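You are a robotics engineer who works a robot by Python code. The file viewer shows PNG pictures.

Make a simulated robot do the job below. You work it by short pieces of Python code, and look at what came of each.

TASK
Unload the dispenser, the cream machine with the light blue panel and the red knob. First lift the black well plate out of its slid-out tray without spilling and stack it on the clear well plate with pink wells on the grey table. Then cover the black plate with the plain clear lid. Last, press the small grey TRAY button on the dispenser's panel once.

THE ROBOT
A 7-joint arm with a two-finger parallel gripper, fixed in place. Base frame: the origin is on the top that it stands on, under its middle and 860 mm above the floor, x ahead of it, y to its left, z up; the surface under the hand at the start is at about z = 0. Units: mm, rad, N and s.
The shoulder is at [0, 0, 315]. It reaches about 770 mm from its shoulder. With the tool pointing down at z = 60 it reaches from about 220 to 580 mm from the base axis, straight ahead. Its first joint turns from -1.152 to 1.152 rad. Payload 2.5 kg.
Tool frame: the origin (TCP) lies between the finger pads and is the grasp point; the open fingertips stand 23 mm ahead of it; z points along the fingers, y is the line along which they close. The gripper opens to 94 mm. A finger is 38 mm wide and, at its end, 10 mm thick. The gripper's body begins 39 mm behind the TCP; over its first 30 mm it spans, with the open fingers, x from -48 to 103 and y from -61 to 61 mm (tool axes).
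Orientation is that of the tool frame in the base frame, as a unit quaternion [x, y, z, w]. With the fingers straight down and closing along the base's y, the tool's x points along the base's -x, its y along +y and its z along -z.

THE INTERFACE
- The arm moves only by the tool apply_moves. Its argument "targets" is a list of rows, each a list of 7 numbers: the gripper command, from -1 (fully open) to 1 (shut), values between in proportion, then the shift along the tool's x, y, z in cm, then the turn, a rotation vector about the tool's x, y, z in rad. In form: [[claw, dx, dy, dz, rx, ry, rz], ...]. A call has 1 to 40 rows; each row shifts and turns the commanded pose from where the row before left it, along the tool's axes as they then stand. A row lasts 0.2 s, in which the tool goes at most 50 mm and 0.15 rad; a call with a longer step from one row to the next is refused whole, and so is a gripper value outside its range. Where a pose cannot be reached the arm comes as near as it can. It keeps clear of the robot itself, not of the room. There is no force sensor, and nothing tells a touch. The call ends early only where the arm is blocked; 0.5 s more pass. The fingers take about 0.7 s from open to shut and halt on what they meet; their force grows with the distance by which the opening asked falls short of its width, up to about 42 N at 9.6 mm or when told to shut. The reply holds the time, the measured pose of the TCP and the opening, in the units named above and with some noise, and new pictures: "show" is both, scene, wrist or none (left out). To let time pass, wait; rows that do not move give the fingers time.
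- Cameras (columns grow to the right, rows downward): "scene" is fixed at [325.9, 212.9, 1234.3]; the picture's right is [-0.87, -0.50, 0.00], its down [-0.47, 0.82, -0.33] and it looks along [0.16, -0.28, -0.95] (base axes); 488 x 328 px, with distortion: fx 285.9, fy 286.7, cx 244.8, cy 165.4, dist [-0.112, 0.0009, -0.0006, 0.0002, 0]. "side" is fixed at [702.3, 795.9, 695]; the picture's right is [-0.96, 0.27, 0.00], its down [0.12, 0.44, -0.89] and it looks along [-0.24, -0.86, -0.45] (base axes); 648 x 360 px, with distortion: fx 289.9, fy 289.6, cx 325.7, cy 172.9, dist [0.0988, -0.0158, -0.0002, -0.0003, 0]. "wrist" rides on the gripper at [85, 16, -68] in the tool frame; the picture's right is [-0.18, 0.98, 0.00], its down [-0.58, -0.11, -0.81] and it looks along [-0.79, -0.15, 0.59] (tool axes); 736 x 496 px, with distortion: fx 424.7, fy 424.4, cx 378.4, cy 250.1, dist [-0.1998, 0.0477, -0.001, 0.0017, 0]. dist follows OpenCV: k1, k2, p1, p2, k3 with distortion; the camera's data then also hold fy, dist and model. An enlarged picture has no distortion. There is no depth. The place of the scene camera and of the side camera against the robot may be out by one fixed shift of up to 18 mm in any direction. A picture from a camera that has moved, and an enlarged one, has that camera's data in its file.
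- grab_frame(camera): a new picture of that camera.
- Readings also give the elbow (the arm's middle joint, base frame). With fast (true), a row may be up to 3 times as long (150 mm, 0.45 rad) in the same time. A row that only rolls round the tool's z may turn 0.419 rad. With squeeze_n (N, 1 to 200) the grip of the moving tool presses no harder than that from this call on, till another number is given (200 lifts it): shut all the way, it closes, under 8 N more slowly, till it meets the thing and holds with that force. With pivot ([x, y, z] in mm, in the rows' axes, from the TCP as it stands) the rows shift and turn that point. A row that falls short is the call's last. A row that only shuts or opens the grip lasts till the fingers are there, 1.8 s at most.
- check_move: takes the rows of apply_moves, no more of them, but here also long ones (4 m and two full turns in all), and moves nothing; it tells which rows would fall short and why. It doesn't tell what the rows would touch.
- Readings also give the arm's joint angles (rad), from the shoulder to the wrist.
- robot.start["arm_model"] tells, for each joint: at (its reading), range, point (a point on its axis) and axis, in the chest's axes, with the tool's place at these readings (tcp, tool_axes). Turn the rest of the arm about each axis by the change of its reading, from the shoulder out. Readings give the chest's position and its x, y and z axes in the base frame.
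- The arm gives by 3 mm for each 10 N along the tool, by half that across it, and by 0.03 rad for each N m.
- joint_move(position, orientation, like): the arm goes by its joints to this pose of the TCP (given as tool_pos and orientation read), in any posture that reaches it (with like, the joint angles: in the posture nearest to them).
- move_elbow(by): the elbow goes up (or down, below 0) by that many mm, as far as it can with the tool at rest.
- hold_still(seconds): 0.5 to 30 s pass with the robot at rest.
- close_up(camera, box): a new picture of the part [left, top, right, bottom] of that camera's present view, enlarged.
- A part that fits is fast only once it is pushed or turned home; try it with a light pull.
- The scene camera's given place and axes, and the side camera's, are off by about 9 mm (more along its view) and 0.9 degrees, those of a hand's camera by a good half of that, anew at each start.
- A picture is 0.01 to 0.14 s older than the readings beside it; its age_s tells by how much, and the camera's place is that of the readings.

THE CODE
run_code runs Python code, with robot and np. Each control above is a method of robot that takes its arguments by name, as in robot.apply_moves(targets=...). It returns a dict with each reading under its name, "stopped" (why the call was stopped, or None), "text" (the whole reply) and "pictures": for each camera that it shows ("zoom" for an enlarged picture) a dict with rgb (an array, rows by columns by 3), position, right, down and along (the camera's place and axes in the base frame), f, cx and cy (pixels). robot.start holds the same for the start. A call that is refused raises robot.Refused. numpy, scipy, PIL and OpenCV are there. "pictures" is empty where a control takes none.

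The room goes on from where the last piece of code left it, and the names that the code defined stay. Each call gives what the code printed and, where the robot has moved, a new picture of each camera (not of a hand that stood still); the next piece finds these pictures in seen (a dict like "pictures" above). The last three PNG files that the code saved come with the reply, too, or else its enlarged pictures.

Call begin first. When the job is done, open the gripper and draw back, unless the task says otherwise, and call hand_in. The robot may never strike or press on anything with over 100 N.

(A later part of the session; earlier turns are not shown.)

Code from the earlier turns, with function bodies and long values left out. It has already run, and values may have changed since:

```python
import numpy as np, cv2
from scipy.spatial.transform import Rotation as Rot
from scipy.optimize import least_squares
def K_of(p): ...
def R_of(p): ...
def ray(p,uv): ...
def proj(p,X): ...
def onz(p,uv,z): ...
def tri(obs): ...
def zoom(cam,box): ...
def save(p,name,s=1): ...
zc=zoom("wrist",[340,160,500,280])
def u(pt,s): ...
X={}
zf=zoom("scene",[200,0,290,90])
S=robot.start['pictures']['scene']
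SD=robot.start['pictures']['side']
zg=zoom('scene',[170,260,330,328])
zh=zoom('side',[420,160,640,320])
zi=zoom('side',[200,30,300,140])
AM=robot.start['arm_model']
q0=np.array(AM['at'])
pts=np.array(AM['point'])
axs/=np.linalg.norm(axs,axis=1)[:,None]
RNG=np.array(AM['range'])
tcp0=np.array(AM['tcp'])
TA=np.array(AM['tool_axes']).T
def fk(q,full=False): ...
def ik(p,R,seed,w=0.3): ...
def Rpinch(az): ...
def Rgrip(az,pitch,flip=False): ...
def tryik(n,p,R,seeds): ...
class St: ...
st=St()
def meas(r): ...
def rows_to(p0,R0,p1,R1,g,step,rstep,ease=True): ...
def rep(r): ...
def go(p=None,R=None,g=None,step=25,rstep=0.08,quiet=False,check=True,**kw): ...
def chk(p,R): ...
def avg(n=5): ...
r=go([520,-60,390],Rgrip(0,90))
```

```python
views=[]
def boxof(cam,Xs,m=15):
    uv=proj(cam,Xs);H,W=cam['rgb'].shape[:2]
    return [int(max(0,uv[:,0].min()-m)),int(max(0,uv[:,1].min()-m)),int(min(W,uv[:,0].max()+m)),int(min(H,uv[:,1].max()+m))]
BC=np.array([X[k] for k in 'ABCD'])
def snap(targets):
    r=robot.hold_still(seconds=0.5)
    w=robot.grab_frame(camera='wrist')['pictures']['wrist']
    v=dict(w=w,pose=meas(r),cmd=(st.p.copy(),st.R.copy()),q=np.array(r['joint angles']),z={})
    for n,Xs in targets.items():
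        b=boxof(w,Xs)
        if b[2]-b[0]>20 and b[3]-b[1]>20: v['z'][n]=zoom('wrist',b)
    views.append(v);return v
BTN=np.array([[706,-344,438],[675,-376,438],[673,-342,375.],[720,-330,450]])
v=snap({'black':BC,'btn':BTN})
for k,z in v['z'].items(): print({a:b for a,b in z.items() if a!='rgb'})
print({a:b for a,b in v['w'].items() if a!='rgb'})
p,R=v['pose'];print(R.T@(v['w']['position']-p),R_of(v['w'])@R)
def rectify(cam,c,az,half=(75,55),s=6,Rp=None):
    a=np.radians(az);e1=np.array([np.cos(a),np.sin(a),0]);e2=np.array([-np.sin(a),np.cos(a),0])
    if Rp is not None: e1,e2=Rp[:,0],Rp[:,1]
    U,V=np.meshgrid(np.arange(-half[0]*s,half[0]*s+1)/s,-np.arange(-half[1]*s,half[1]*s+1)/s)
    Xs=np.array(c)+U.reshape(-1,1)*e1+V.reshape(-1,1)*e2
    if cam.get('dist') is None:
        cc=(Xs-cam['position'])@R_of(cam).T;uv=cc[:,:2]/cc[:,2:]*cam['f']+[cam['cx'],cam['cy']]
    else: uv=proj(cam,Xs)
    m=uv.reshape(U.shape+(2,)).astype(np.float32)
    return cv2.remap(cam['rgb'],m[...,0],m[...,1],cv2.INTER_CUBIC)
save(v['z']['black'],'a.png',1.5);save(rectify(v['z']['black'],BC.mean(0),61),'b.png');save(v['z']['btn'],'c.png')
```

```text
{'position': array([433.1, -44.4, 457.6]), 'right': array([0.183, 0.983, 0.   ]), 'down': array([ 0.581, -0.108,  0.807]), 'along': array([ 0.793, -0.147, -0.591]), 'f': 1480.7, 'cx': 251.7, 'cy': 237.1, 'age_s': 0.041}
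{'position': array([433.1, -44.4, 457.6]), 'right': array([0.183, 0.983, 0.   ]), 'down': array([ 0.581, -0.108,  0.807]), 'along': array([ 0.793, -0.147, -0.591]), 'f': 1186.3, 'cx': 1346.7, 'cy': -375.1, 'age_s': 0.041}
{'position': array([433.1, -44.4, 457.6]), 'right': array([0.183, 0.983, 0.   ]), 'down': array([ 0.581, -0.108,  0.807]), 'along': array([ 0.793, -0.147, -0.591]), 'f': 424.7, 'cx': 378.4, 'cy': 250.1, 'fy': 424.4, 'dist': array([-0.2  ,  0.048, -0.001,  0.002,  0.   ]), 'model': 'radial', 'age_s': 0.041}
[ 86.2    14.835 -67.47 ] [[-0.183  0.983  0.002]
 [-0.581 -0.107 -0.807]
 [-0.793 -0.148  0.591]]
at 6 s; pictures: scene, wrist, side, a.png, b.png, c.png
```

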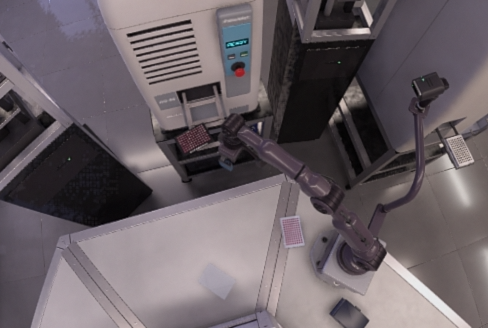

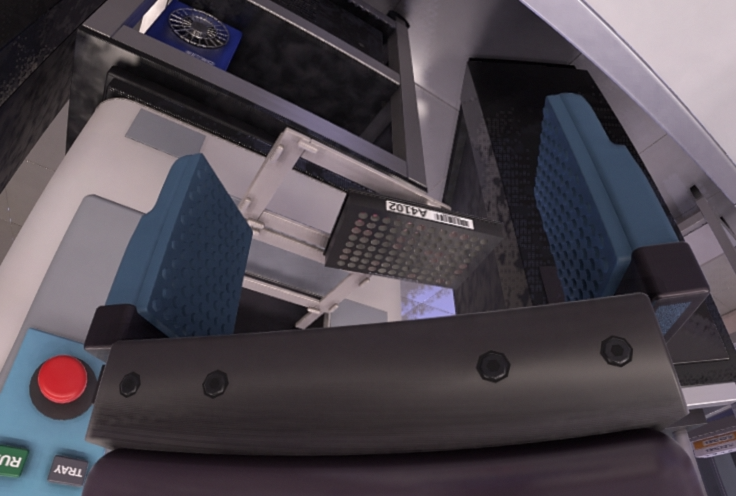

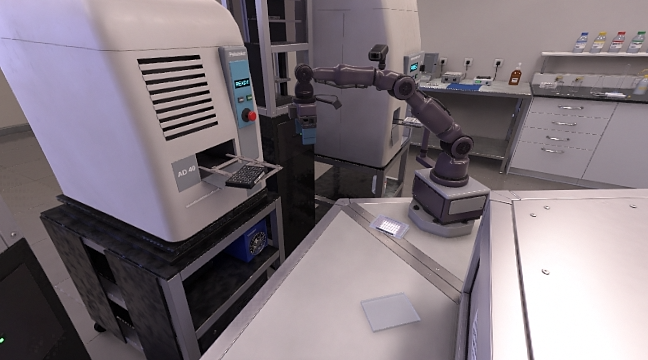

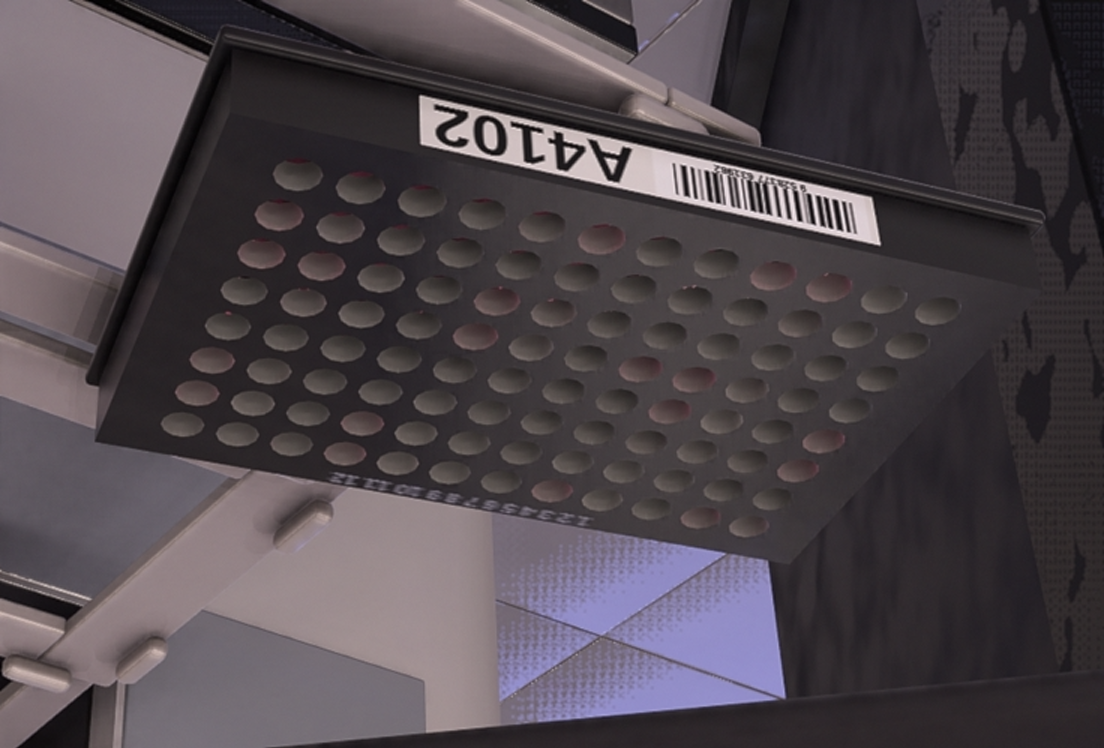

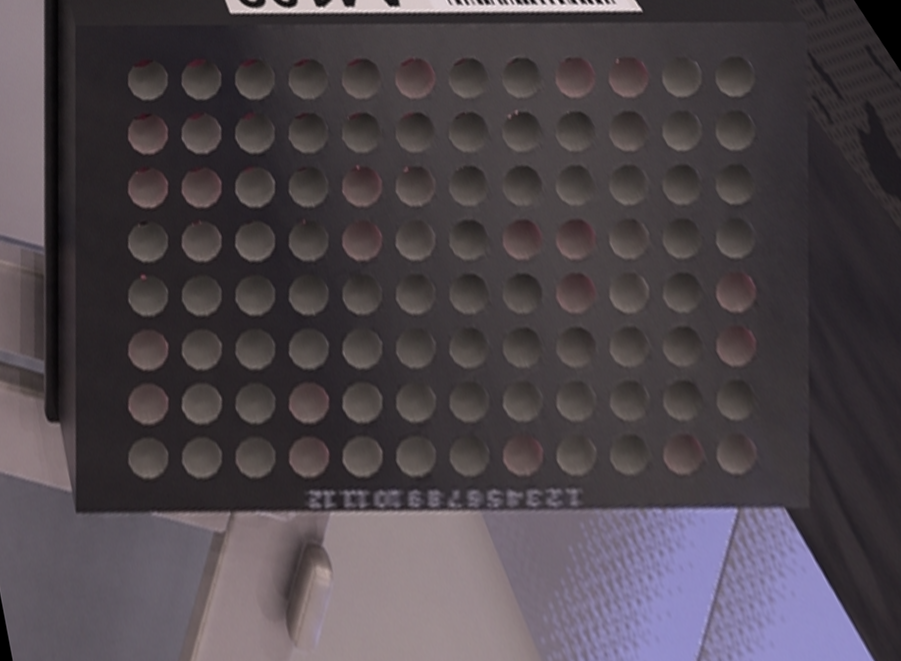

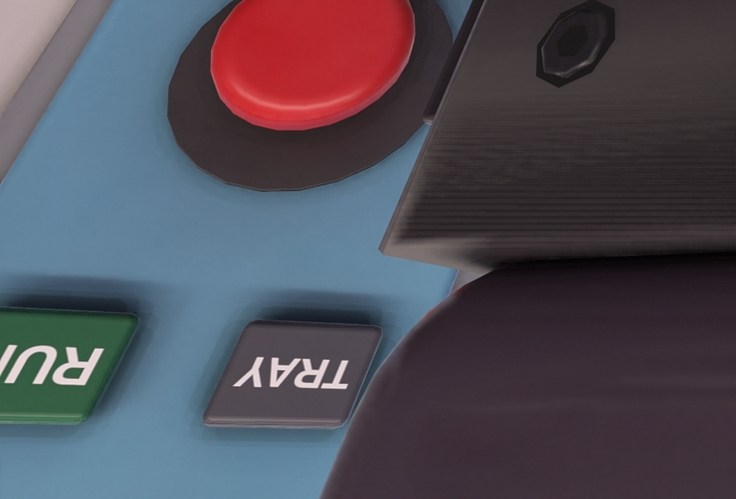

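```python
CAMp=np.array([85,16,-68.]);CAMR=np.array([[-0.183,0.983,0.0],[-0.5826,-0.1085,-0.8055],[-0.7918,-0.1477,0.5926]]);CAMR=Rot.from_matrix(CAMR).as_matrix()
def Rt(az,pitch,roll): return Rgrip(az,pitch)@Rot.from_euler('z',roll,degrees=True).as_matrix()
def look(T,dist,az,pitch,roll,px=(390,170)):
    R=Rt(az,pitch,roll);d=np.array([(px[0]-378)/425,(px[1]-250)/425,1]);d/=np.linalg.norm(d)
    return np.array(T)-R@(CAMp+CAMR.T@d*dist),R
def box(x,y,z): return [[a,b,c] for a in x for b in y for c in z]
GP=np.array(box((-19,19),(-60,60),(23,-39))+box((-48,103),(-61,61),(-39,-110))+box((70,110),(-10,40),(-50,-100)),float)
def gp(p,R): return p+GP@R.T
C0=BC.mean(0)
cands=[(260,0,45,45),(240,0,30,90),(230,-10,10,135),(260,15,0,165),(260,-20,20,120),(260,10,35,-70),(260,10,20,-110)]
q=np.array(st.last['joint angles']);plan=[]
for c in cands:
    p,R=look(C0,*c);q,e=ik(p,R,q);G=gp(p,R)
    print(c,p.round(),'e',round(e,1),q,'minz',G[:,2].min().round(),'maxd',(G[:,:2]@[.707,-.707]).max().round(),'cam',(p+R@CAMp).round());plan.append((p,R))
```

```text
(260, 0, 45, 45) [590.  -2. 305.] e 0.0 [-0.126  0.61  -0.191  1.469  0.344  0.297  0.511] minz 250.0 maxd 455.0 cam [507.  69. 319.]
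(240, 0, 30, 90) [627.   4. 320.] e 0.0 [-0.009  0.666 -0.     1.437  0.701 -0.011  0.874] minz 256.0 maxd 489.0 cam [576.  89. 368.]
(230, -10, 10, 135) [637. -13. 330.] e 0.0 [ 0.221  0.75   0.374  1.516  0.487 -0.6    1.729] minz 261.0 maxd 514.0 cam [591.  45. 413.]
(260, 15, 0, 165) [595. -91. 350.] e 0.0 [ 1.117  1.371  1.487  1.627 -0.183 -0.249  1.699] minz 287.0 maxd 551.0 cam [ 528. -102.  436.]
(260, -20, 20, 120) [651.  29. 352.] e 0.0 [ 0.456  1.169  1.327  1.265  0.803 -1.083  0.445] minz 286.0 maxd 492.0 cam [632. 106. 428.]
(260, 10, 35, -70) [ 610. -175.  297.] e 0.0 [ 0.97   1.673  1.991  1.25   1.289 -0.972  1.963] minz 232.0 maxd 640.0 cam [ 543. -262.  300.]
(260, 10, 20, -110) [ 627. -179.  322.] e 0.0 [ 1.     1.691  1.962  1.267  1.286 -0.681  1.264] minz 255.0 maxd 640.0 cam [ 583. -273.  359.]
at 6 s; pictures: none, as the robot has not moved
```

```python
ims=[]
for c in [(275,0,45,45),(255,0,30,90),(245,-10,10,135)]:
    p,R=look(C0,*c);go(p,R,step=30,rstep=0.1)
    v=snap({'black':BC});ims.append(rectify(v['z']['black'],C0,61,s=4));p,R=v['pose'];print(st.R.T@(v['w']['position']-st.p),R.T@(v['w']['position']-p))
save(np.vstack(ims),'a.png');save(v['z']['black'],'b.png',1.5)
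```

```text
t 9.2 pos [577.9   6.1 309.2] err [0.179 0.172 0.412] rerr [-0.05  0.08  0.06] w 94.1 q [-0.11   0.565 -0.133  1.527  0.187  0.274  0.653] 
[ 85.234  16.125 -67.976] [ 85.605  15.821 -67.694]
t 12.5 pos [617.4  15.7 326.5] err [-1.208  1.457 -0.045] rerr [-0.07  0.2  -0.04] w 94.1 q [-0.075  0.63  -0.061  1.473  0.59  -0.005  1.025] 
[ 85.157  15.553 -68.571] [ 84.006  16.021 -67.706]
t 16.2 pos [628.8  -4.7 340.1] err [ 0.258  0.627 -0.346] rerr [-0.24  0.09 -0.14] w 94.1 q [ 0.304  0.737  0.517  1.553  0.543 -0.641  1.6  ] 
[ 85.731  15.852 -69.192] [ 85.319  17.068 -69.525]
at 17 s; pictures: scene, wrist, side, a.png, b.png
```

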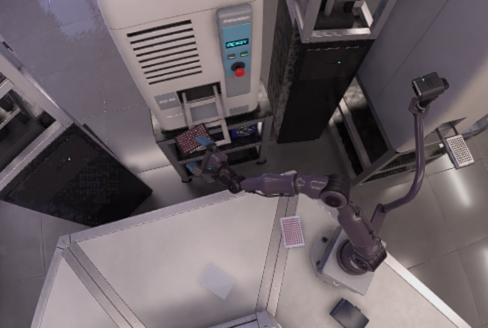

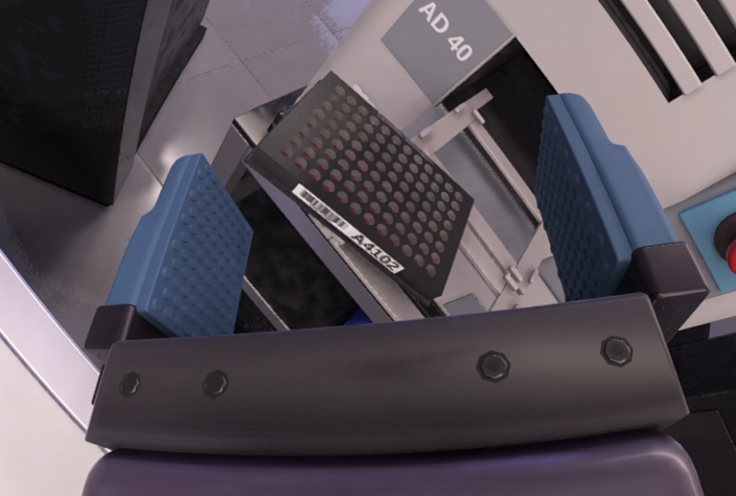

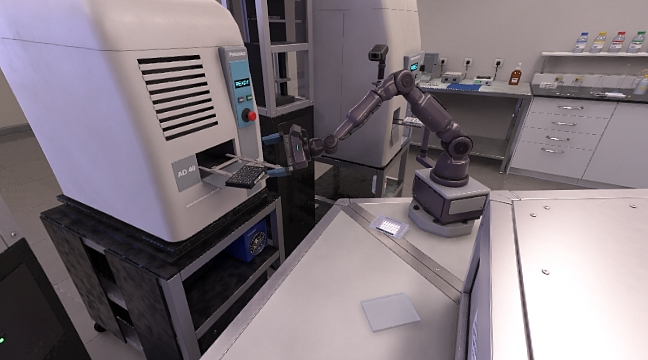

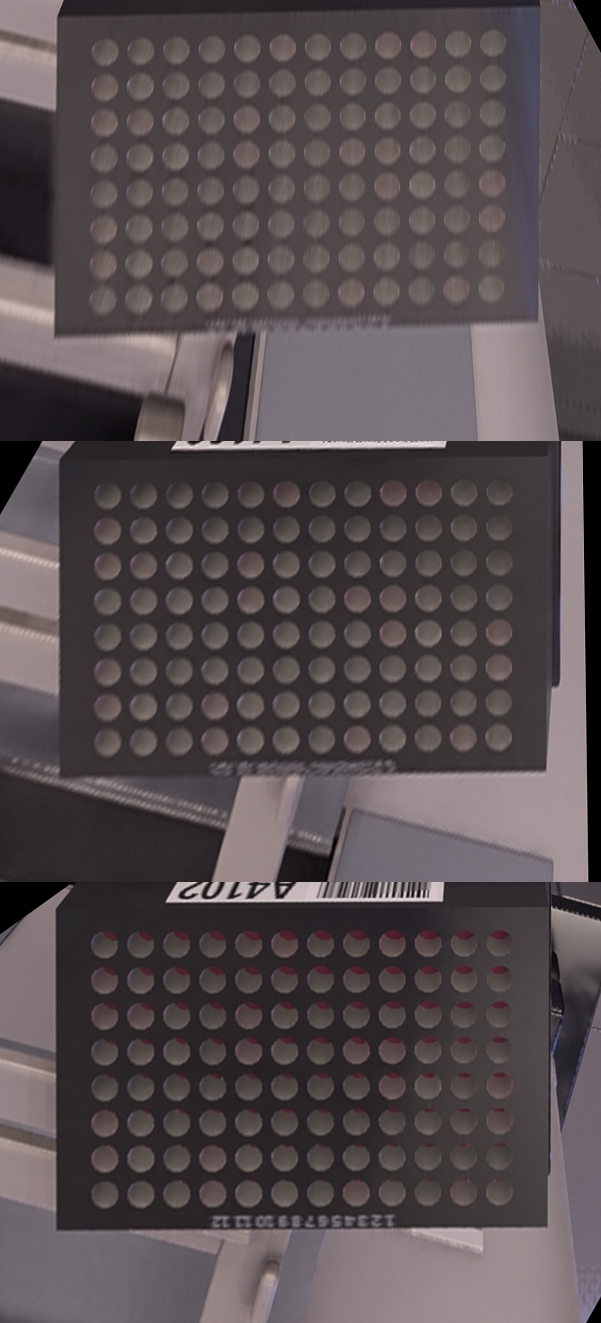

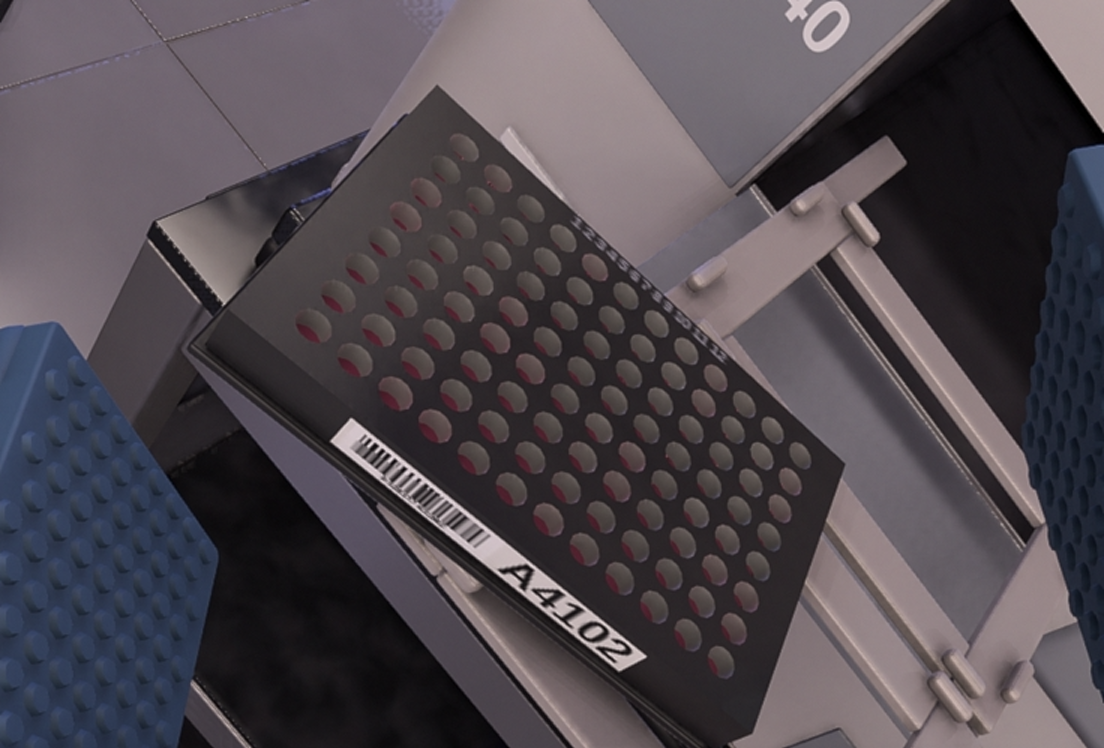

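```python
for c in [(260,10,0,160),(260,-25,15,110)]:
    p,R=look(C0,*c);go(p,R,step=30,rstep=0.1)
    v=snap({'black':BC})
WG=np.array([[(i-5.5)*9,(j-3.5)*9,0] for j in range(8) for i in range(12)])
def Rz(a): return Rot.from_euler('z',a,degrees=True).as_matrix()
def ringresp(im,s,rad):
    g=cv2.GaussianBlur(im.astype(np.float32),(0,0),0.15*s)
    gx=cv2.Sobel(g,cv2.CV_32F,1,0);gy=cv2.Sobel(g,cv2.CV_32F,0,1)
    Jxx=(gx*gx).sum(2);Jyy=(gy*gy).sum(2);Jxy=(gx*gy).sum(2);m=np.sqrt(Jxx+Jyy)+1e-3
    sc=np.percentile(m,85);w=np.tanh(m/sc/1.5)/m**2
    n=int((rad+1)*s);yy,xx=np.mgrid[-n:n+1,-n:n+1].astype(np.float32);rr=np.hypot(xx,yy)+1e-6
    k=np.exp(-.5*((rr/s-rad)/0.2)**2);k/=k.sum()
    return cv2.filter2D((Jxx-Jyy)*w,-1,(k*(xx**2-yy**2)/rr**2).astype(np.float32))+cv2.filter2D(2*Jxy*w,-1,(k*2*xx*yy/rr**2).astype(np.float32))
def wells(cam,c,Rp,rad=3.3,search=14,s=6,it=3):
    # returns pixel coordinates of the well mouths, and the plate pose in this camera's nominal frame
    c=np.array(c,float);half=(75,55)
    for k in range(it):
        im=rectify(cam,c,0,half,s,Rp);resp=ringresp(im,s,rad)
        px=np.c_[(WG[:,0]+half[0])*s,(half[1]-WG[:,1])*s].round().astype(int)
        off=np.zeros(2,int)
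        if k==0:
            n=int(search*s);rb=cv2.GaussianBlur(np.maximum(resp,0),(0,0),0.5*s)
            acc=sum(rb[y-n:y+n+1,x-n:x+n+1] for x,y in px);iy,ix=np.unravel_index(acc.argmax(),acc.shape);off=np.array([ix-n,iy-n])
        n=int((2.2 if k==0 else 1.0)*s);P3=[];sc=[]
        for x,y in px+off:
            w=resp[y-n:y+n+1,x-n:x+n+1];iy,ix=np.unravel_index(w.argmax(),w.shape);X0,Y0=x-n+ix,y-n+iy
            dx=(resp[Y0,X0+1]-resp[Y0,X0-1])/2/max(1e-6,2*resp[Y0,X0]-resp[Y0,X0+1]-resp[Y0,X0-1]);dy=(resp[Y0+1,X0]-resp[Y0-1,X0])/2/max(1e-6,2*resp[Y0,X0]-resp[Y0+1,X0]-resp[Y0-1,X0])
            P3.append(c+Rp[:,0]*((X0+np.clip(dx,-1,1))/s-half[0])+Rp[:,1]*(half[1]-(Y0+np.clip(dy,-1,1))/s));sc.append(w.max())
        uv=proj(cam,P3);sc=np.array(sc);H,W=cam['rgb'].shape[:2]
        ok=(sc>0.45*np.percentile(sc,80))&(uv[:,0]>8)&(uv[:,1]>8)&(uv[:,0]<W-8)&(uv[:,1]<H-8)
        def f(x): return (proj(cam,c+x[:3]+WG[ok]@(Rot.from_rotvec(x[3:]).as_matrix()@Rp).T)-uv[ok]).ravel()
        sol=least_squares(f,np.zeros(6),loss='soft_l1',f_scale=0.5,x_scale=[1,1,1,.01,.01,.01])
        c=c+sol.x[:3];Rp=Rot.from_rotvec(sol.x[3:]).as_matrix()@Rp
    e=np.linalg.norm(sol.fun.reshape(-1,2),axis=1);idx=np.where(ok)[0][e<max(1.0,3*np.median(e))]
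    return dict(uv=uv[idx],idx=idx,c=c,R=Rp,err=float(np.median(e)),cam=cam)
def eul(R): return Rot.from_matrix(R).as_euler('ZYX',degrees=True)
for v in views:
    d=wells(v['z']['black'],C0,Rz(61));v['d']=d;print(len(d['idx']),round(d['err'],2),d['c'],eul(d['R']))
save(np.vstack([np.hstack([rectify(v['z']['black'],v['d']['c'],0,s=3,Rp=v['d']['R']) for v in views[i:i+3]]) for i in (0,3)]),'a.png')
```

```text
t 19.2 pos [591.8 -71.9 346.1] err [-0.844  0.424 -1.834] rerr [-0.17 -0.28  0.18] w 94.1 q [ 0.948  0.963  1.054  1.696 -0.466 -0.55   2.372] 
t 22.9 pos [653.9  47.3 330.3] err [0.112 0.538 0.64 ] rerr [ 0.08 -0.01  0.11] w 94.1 q [-0.106  0.848  0.208  1.237  1.241 -0.744  0.801] 
96 0.09 [709.097 -69.242 257.98 ] [60.973  0.301 -0.33 ]
96 0.07 [710.655 -70.557 258.164] [60.554  0.488 -0.038]
96 0.05 [709.901 -69.674 257.629] [60.726  0.494  0.242]
96 0.04 [710.209 -68.975 258.895] [60.905  0.369  0.319]
96 0.1 [710.349 -67.753 258.452] [61.015  0.389 -0.   ]
96 0.04 [709.873 -69.834 257.924] [60.822  0.278  0.408]
at 23 s; pictures: scene, wrist, side, a.png
```

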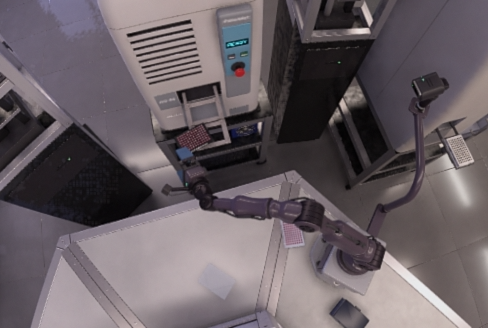

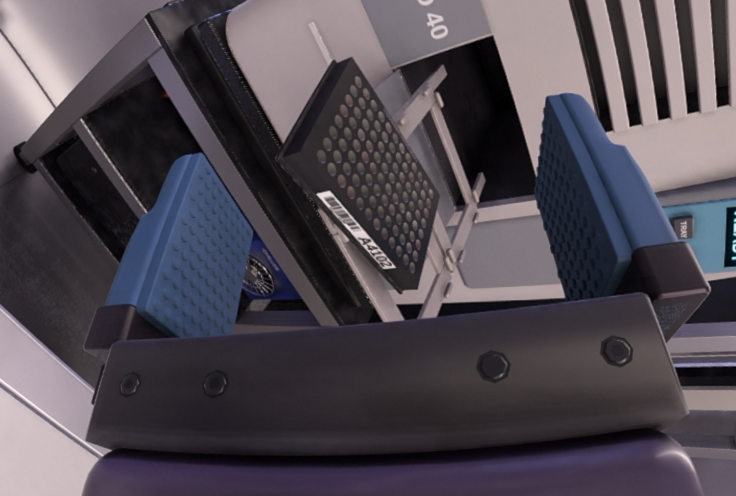

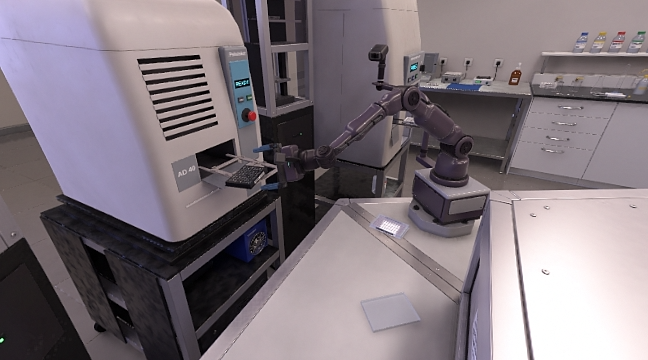

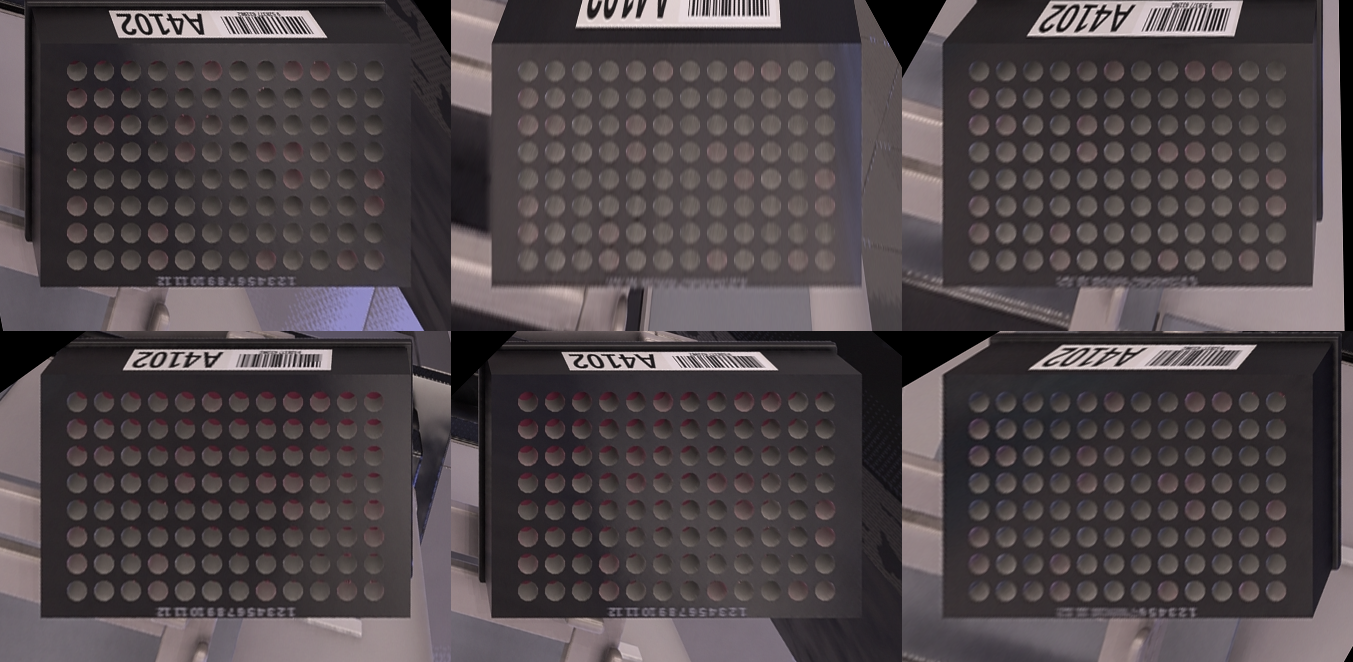

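```python
v0=dict(w=robot.start['pictures']['wrist'],pose=meas(robot.start),cmd=(np.array([330.1,-71.1,545.]),Rot.from_matrix(TA).as_matrix()),z={'black':zc});v0['d']=wells(zc,C0,Rz(61));print(v0['d']['c'],eul(v0['d']['R']),v0['d']['err'])
allv=[v0]+views
# nominal mount from the data
print(np.mean([v['cmd'][1].T@(v['w']['position']-v['cmd'][0]) for v in allv],0))
CAMR=Rot.from_matrix([R_of(v['w'])@v['cmd'][1] for v in allv]).mean().as_matrix();print(CAMR)
def incam(d):
    Rc=Rot.from_matrix(R_of(d['cam'])).as_matrix();return Rc@(d['c']-d['cam']['position']),Rc@d['R']
def toolpose(v,mode):
    Rc=Rot.from_matrix(R_of(v['w'])).as_matrix();Rw=Rc.T@CAMR;pw=v['w']['position']-Rw@CAMp
    L={'cmd':[v['cmd']],'meas':[v['pose']],'cam':[(pw,Rw)],'all':[v['cmd'],v['pose'],(pw,Rw)]}[mode]
    return np.mean([a for a,b in L],0),Rot.from_matrix([b for a,b in L]).mean().as_matrix()
def he(mode,vs,pr=True):
    def f(x):
        cp=CAMp+x[:3];cR=Rot.from_rotvec(x[3:6]).as_matrix()@CAMR;out=[x[:3]/5*.7,x[3:6]/0.009*.7]
        for v in vs:
            p,R=toolpose(v,mode);t,Q=incam(v['d'])
            out+=[p+R@(cp+cR.T@t)-x[6:9],Rot.from_matrix(R@cR.T@Q@Rot.from_rotvec(x[9:12]).as_matrix().T).as_rotvec()*350]
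        return np.concatenate(out)
    s=least_squares(f,np.r_[np.zeros(6),C0,0,0,1.06],x_scale=[1,1,1,.01,.01,.01]*2)
    cov=np.linalg.inv(s.jac.T@s.jac)*np.mean(s.fun[6:]**2)
    if pr: print(mode,'dp',s.x[:3],'dr',np.degrees(s.x[3:6]),'c',s.x[6:9],eul(Rot.from_rotvec(s.x[9:12]).as_matrix()),'rms',np.sqrt(np.mean(s.fun[6:]**2)).round(2),'sd',np.sqrt(np.diag(cov))[[0,1,2,6,7,8]])
    return s.x
for m in ['cmd','meas','cam','all']: x=he(m,allv)
```

```text
[710.301 -68.736 257.282] [60.972  0.338 -0.247] 0.10403041614736738
[ 85.211  15.708 -68.483]
[[-0.183  0.983  0.002]
 [-0.582 -0.107 -0.806]
 [-0.792 -0.148  0.592]]
cmd dp [-0.178 -0.14  -1.958] dr [-0.199 -0.049 -0.373] c [710.187 -69.328 259.246] [60.767  0.096 -0.016] rms 0.48 sd [0.357 0.318 0.528 0.413 0.286 0.423]
meas dp [ 0.256  0.278 -1.418] dr [-0.105  0.086 -0.733] c [709.917 -68.896 259.178] [60.515 -0.113 -0.032] rms 0.53 sd [0.394 0.352 0.583 0.456 0.316 0.467]
cam dp [ 0.584  0.444 -2.789] dr [-0.176  0.015 -0.513] c [708.47  -68.605 259.785] [60.645 -0.018  0.014] rms 0.28 sd [0.208 0.185 0.307 0.24  0.166 0.246]
all dp [ 0.22   0.193 -2.053] dr [-0.16   0.018 -0.539] c [709.526 -68.944 259.402] [60.642 -0.012 -0.011] rms 0.28 sd [0.211 0.188 0.312 0.244 0.169 0.25 ]
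at 23 s; pictures: none, as the robot has not moved
```

```python
HE=x.copy()
def fix(cam):
    Rc=Rot.from_matrix(R_of(cam)).as_matrix();Rw=Rc.T@CAMR
    cR=Rot.from_rotvec(HE[3:6]).as_matrix()@CAMR;Rn=cR@Rw.T
    o=dict(cam);o['position']=cam['position']+Rw@HE[:3];o['right'],o['down'],o['along']=Rn;return o
def camat(cam,p,R):
    cR=Rot.from_rotvec(HE[3:6]).as_matrix()@CAMR;o=dict(cam);o['position']=p+R@(CAMp+HE[:3]);o['right'],o['down'],o['along']=cR@R.T;return o
def toolof(cam):
    Rc=Rot.from_matrix(R_of(cam)).as_matrix();Rw=Rc.T@CAMR;return cam['position']-Rw@CAMp,Rw
PC=HE[6:9].copy();PR=Rz(60.64)
zb5=zoom('wrist',[650,190,736,270]);save(zb5,'a.png')
save(rectify(fix(views[0]['z']['black']),[700,-60,240],0,(130,130),3.5),'b.png')
save(views[5]['z']['black'],'c.png',1.5)
```

```text
at 23 s; pictures: a.png, b.png, c.png
```

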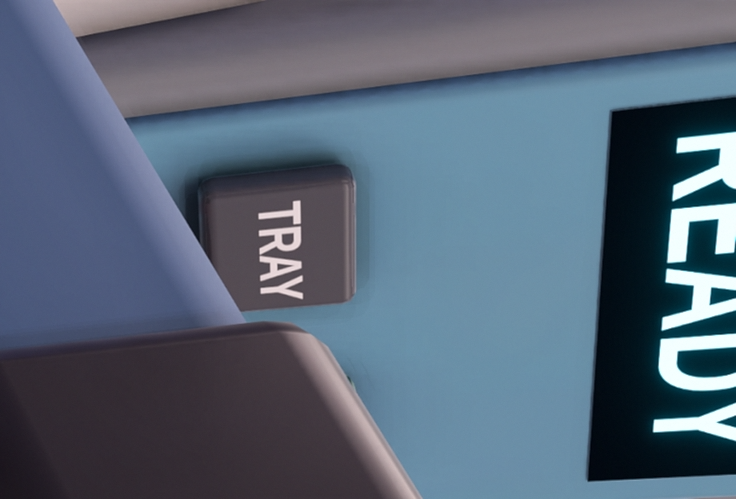

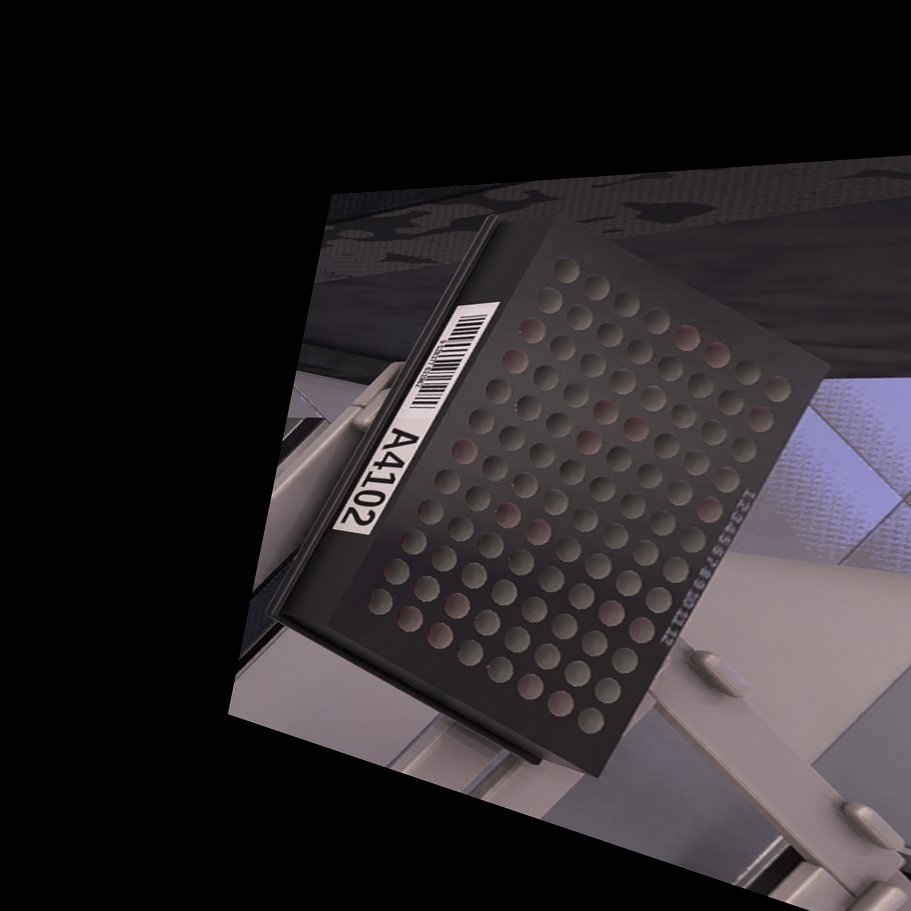

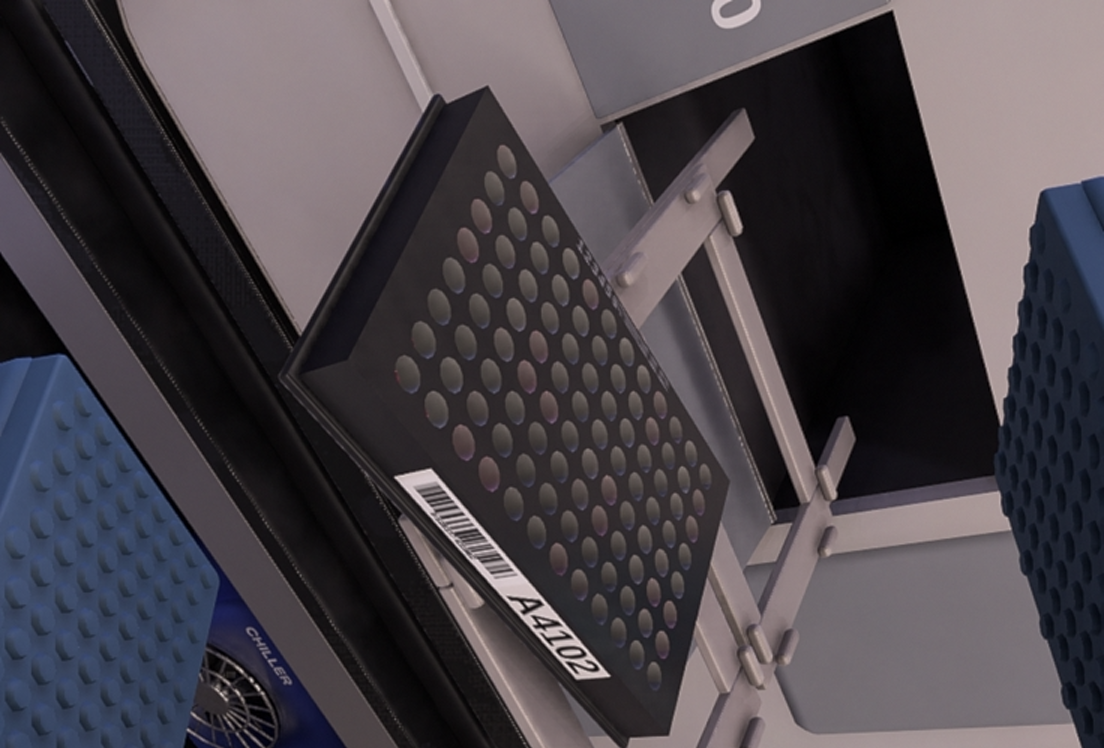

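```python
f0=fix(views[0]['z']['black']);f5=fix(views[5]['z']['black']);f3=fix(views[3]['z']['black'])
def loc(Xw): return PR.T@(np.array(Xw)-PC)
for n,a,b in [('traycorner',(757,128),(402,518)),('skirtD',(1044,218),(282,374)),('pinfar',(306,524),(629,268))]:
    Xw,e=tri([(f0,u(a,1.5)),(f5,u(b,1.5))]);print(n,Xw,e,loc(Xw))
Xb,e=tri([(fix(views[0]['z']['btn']),(294,374)),(fix(zb5),(281,249))]);print('TRAY',Xb,e,np.linalg.norm(Xb-[0,0,315]))
print(onz(f0,u((757,128),1.5),239.5),loc(onz(f0,u((757,128),1.5),239.5)))
az=-33
Rp=Rpinch(az);grasp=PC+PR@[52,40,-7.2];print('grasp',grasp)
print(ik(grasp,Rp,st.last['joint angles']))
so=grasp-Rp[:,2]*75;print(so)
go([so[0],so[1],310],Rp)
go(so,Rp)
v=snap({'black':PC+(np.array(box((-64,64),(-43,43),(0,-25))))@PR.T});save(v['z']['black'],'a.png',1.5)
```

```text
traycorner [686.585 -33.626 236.243] [0.5, 0.5] [ 19.533  37.311 -23.158]
skirtD [703.289   7.313 246.146] [0.0, 0.0] [ 63.404  42.824 -13.256]
pinfar [ 772.448 -121.14   241.551] [0.0, 0.0] [-14.642 -80.432 -17.851]
TRAY [ 696.037 -334.427  435.145] [0.1, 0.1] 781.5008770218358
[682.151 -33.578 239.5  ] [ 17.401  41.198 -19.902]
grasp [700.159  -4.011 252.202]
(array([-0.152,  1.248,  0.015,  0.869,  1.039, -0.889,  0.732]), 0.0005590480066032977)
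[637.259  36.837 252.202]
t 25.8 pos [636.3  38.3 309.9] err [-0.959  1.463 -0.1  ] rerr [-0.12  0.21  0.19] w 94.1 q [-0.225  0.927  0.056  1.307  1.035 -1.033  0.791] 
t 27.5 pos [636.6  37.  253.3] err [-0.659  0.163  1.098] rerr [-0.08  0.14  0.12] w 94.1 q [-0.232  1.051  0.045  1.283  0.988 -1.08   0.894]
at 28 s; pictures: scene, wrist, side, a.png
```

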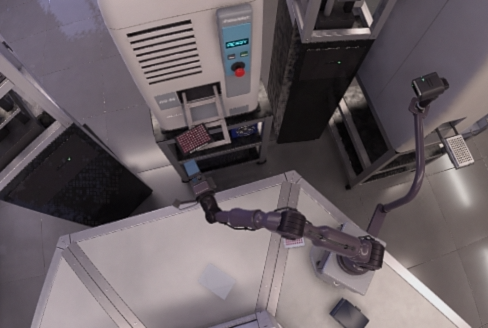

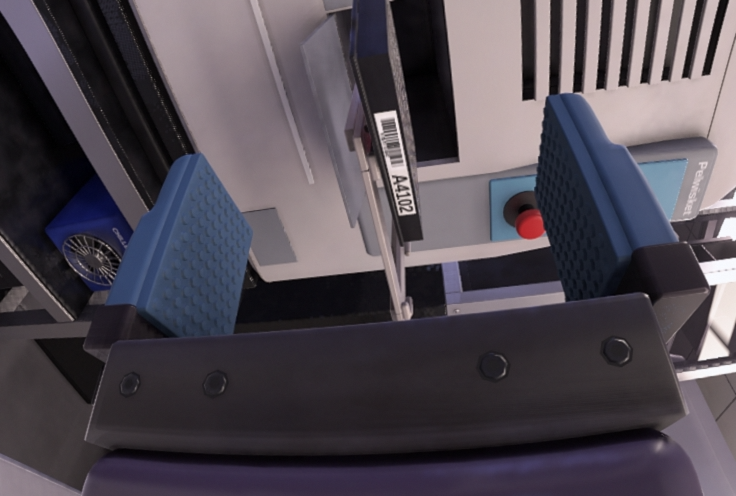

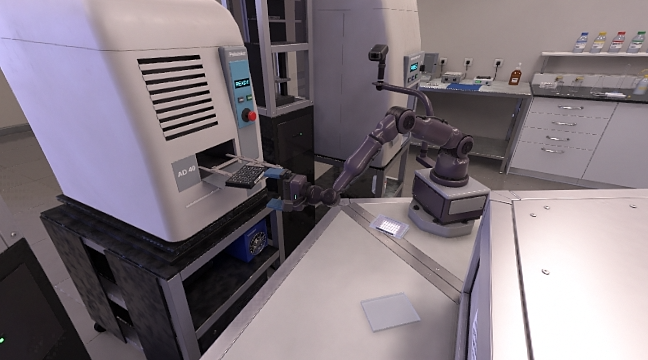

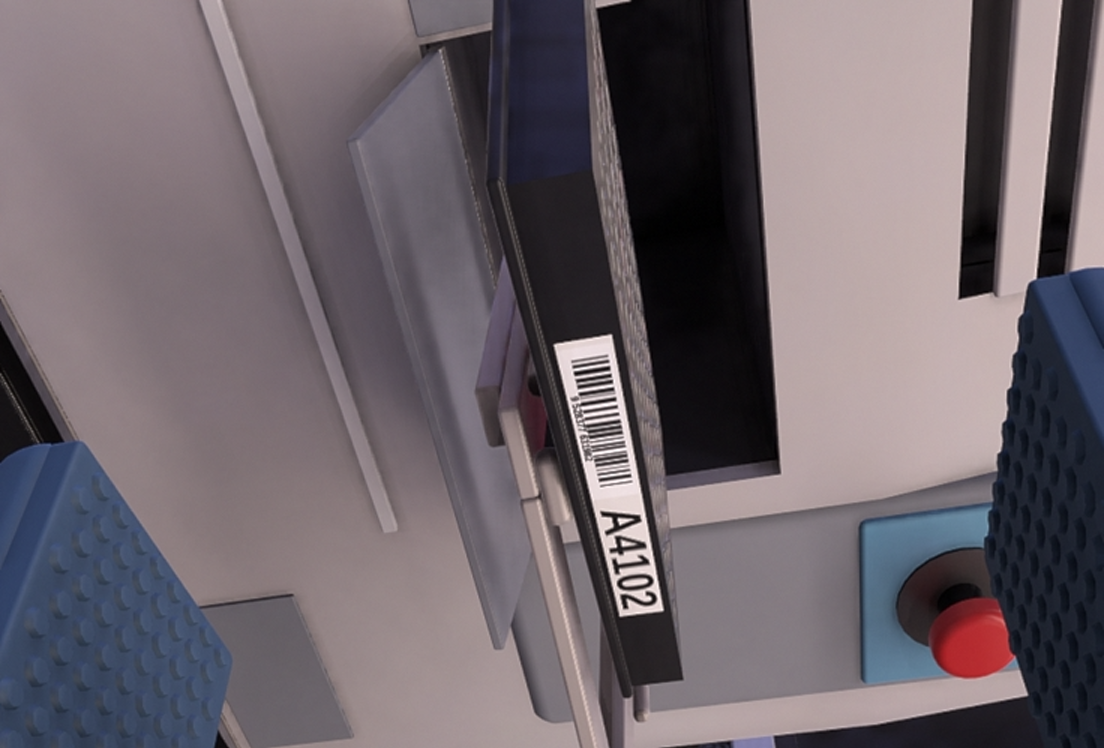

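```python
zu=zoom('wrist',[325,85,415,175]);save(zu,'a.png',1.5)
go([so[0],so[1],205],Rp)
v=snap({'black':PC+(np.array(box((-64,64),(-43,43),(0,-25))))@PR.T});save(v['z']['black'],'b.png',1.5)
vu=v
```

```text
t 29.2 pos [636.9  38.8 205.4] err [-0.359  1.963  0.4  ] rerr [0.03 0.11 0.01] w 94.1 q [-0.236  1.169  0.038  1.225  0.96  -1.112  0.953]
at 30 s; pictures: scene, wrist, side, a.png, b.png
```

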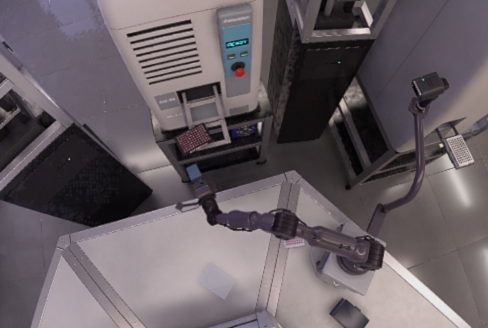

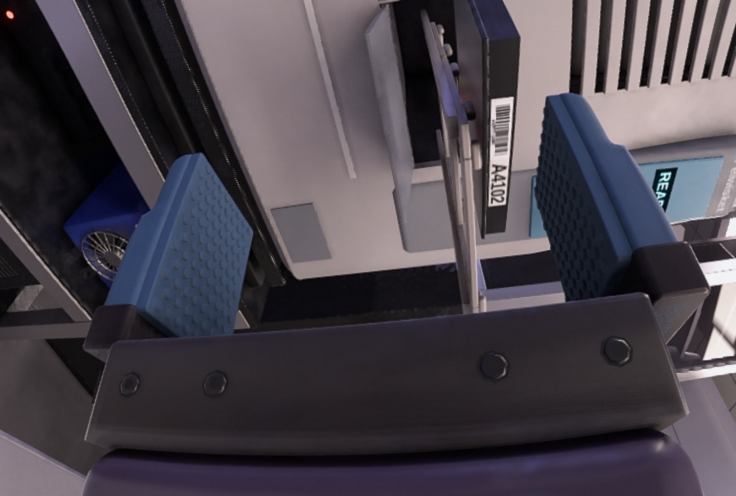

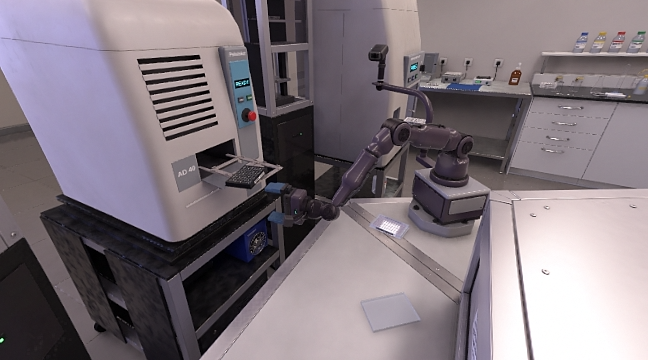

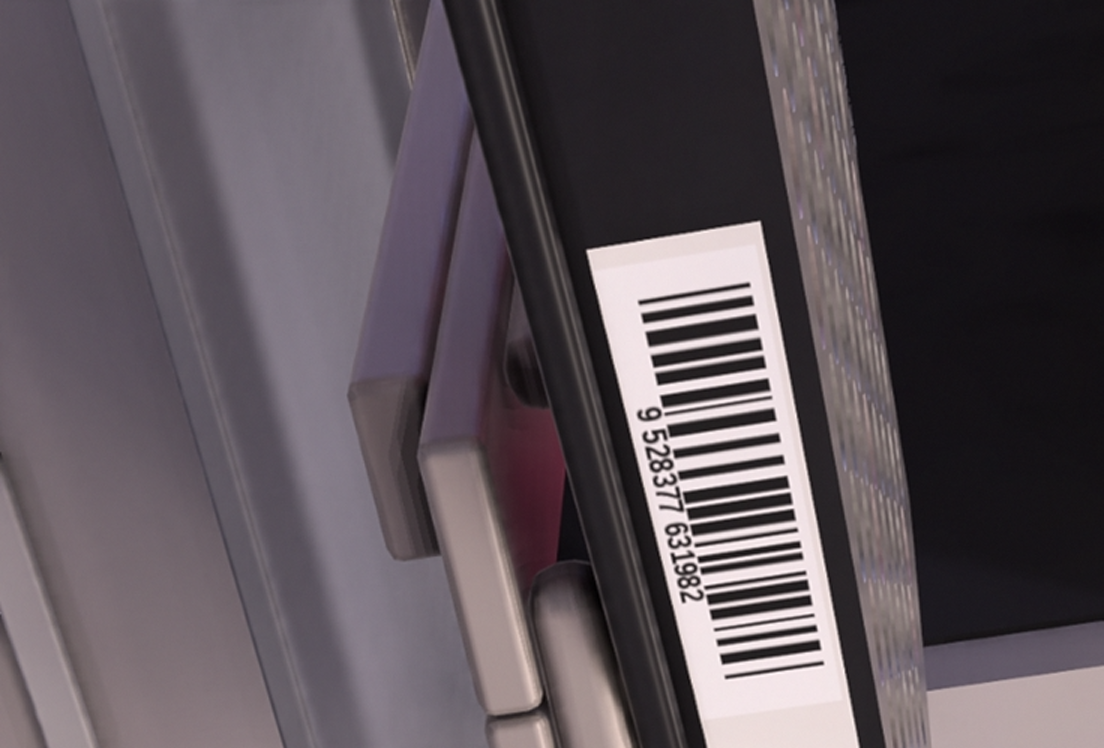

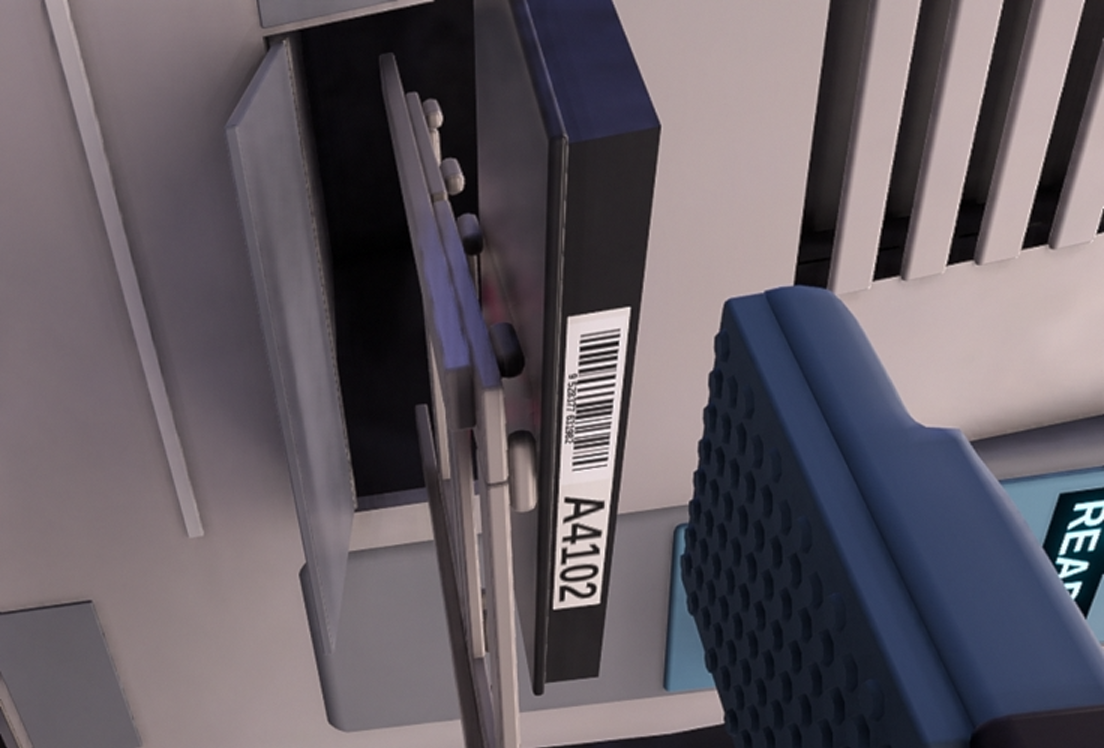

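```python
fa=fix(zu);fb=fix(vu['z']['black'])
for n,a,b in [('frame top',(476,441),(501,388)),('frame bot',(420,449),(481,390)),('rail bot',(349,392),(442,371)),('rail top',(420,378),(470,365))]:
    Xw,e=tri([(fa,u(a,1.5)),(fb,u(b,1.5))]);print(n,Xw,e,loc(Xw))
fA=fix(views[6]['z']['black'])
for n,a,b in [('Dtop',(593,170),(660,127)),('Dbot',(489,181),(552,140)),('Ctop',(681,679),(598,675)),('Cbot',(623,695),(534,694))]:
    Xw,e=tri([(fA,u(a,1.5)),(fb,u(b,1.5))]);print(n,Xw,e,loc(Xw))
def gw(w): return 1-2*w/94.
az=-29.4;Rp=Rpinch(az);grasp=PC+PR@[52,38,-6.5];so=grasp-Rp[:,2]*60
go([st.p[0],st.p[1],grasp[2]],Rp)
go(so,Rp,g=gw(44))
go(grasp-Rp[:,2]*25,step=8)
v=snap({'black':PC+(np.array(box((0,74),(-10,60),(20,-35))))@PR.T});save(v['z']['black'],'a.png',1.5)
save(zoom('side',[215,150,305,210]),'b.png',1.5);save(zoom('scene',[160,115,240,180]),'c.png',1.5)
```

```text
frame top [687.961 -35.194 238.765] [0.1, 0.1] [ 18.841  35.342 -20.637]
frame bot [688.042 -35.082 235.518] [0.0, 0.0] [ 18.979  35.326 -23.883]
rail bot [695.318 -43.639 230.017] [0.1, 0.1] [ 15.088  24.789 -29.385]
rail top [694.841 -41.808 234.728] [0.1, 0.1] [ 16.45   26.103 -24.673]
Dtop [705.436   3.021 258.847] [0.1, 0.1] [60.715 38.849 -0.555]
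Dbot [705.075   5.565 244.9  ] [0.2, 0.2] [ 62.756  40.41  -14.501]
Ctop [ 644.144 -102.268  258.438] [0.1, 0.1] [-61.1    40.645  -0.963]
Cbot [ 642.08  -105.457  244.676] [0.2, 0.2] [-64.892  40.88  -14.725]
t 30.9 pos [638.   36.6 254.2] err [ 0.741 -0.237  1.298] rerr [-0.04  0.07 -0.22] w 94.1 q [-0.222  1.03   0.037  1.325  0.916 -1.045  0.948] 
t 31.6 pos [649.1  24.9 253.8] err [-0.529  0.437  0.898] rerr [-0.08  0.14 -0.15] w 44.4 q [-0.199  1.059  0.03   1.264  0.908 -1.009  0.935] 
t 33.7 pos [680.2   8.2 254.5] err [0.078 0.919 1.598] rerr [-0.08  0.14 -0.15] w 44.4 q [-0.157  1.147  0.026  1.075  0.923 -0.918  0.862]
at 34 s; pictures: scene, wrist, side, a.png, b.png, c.png
```

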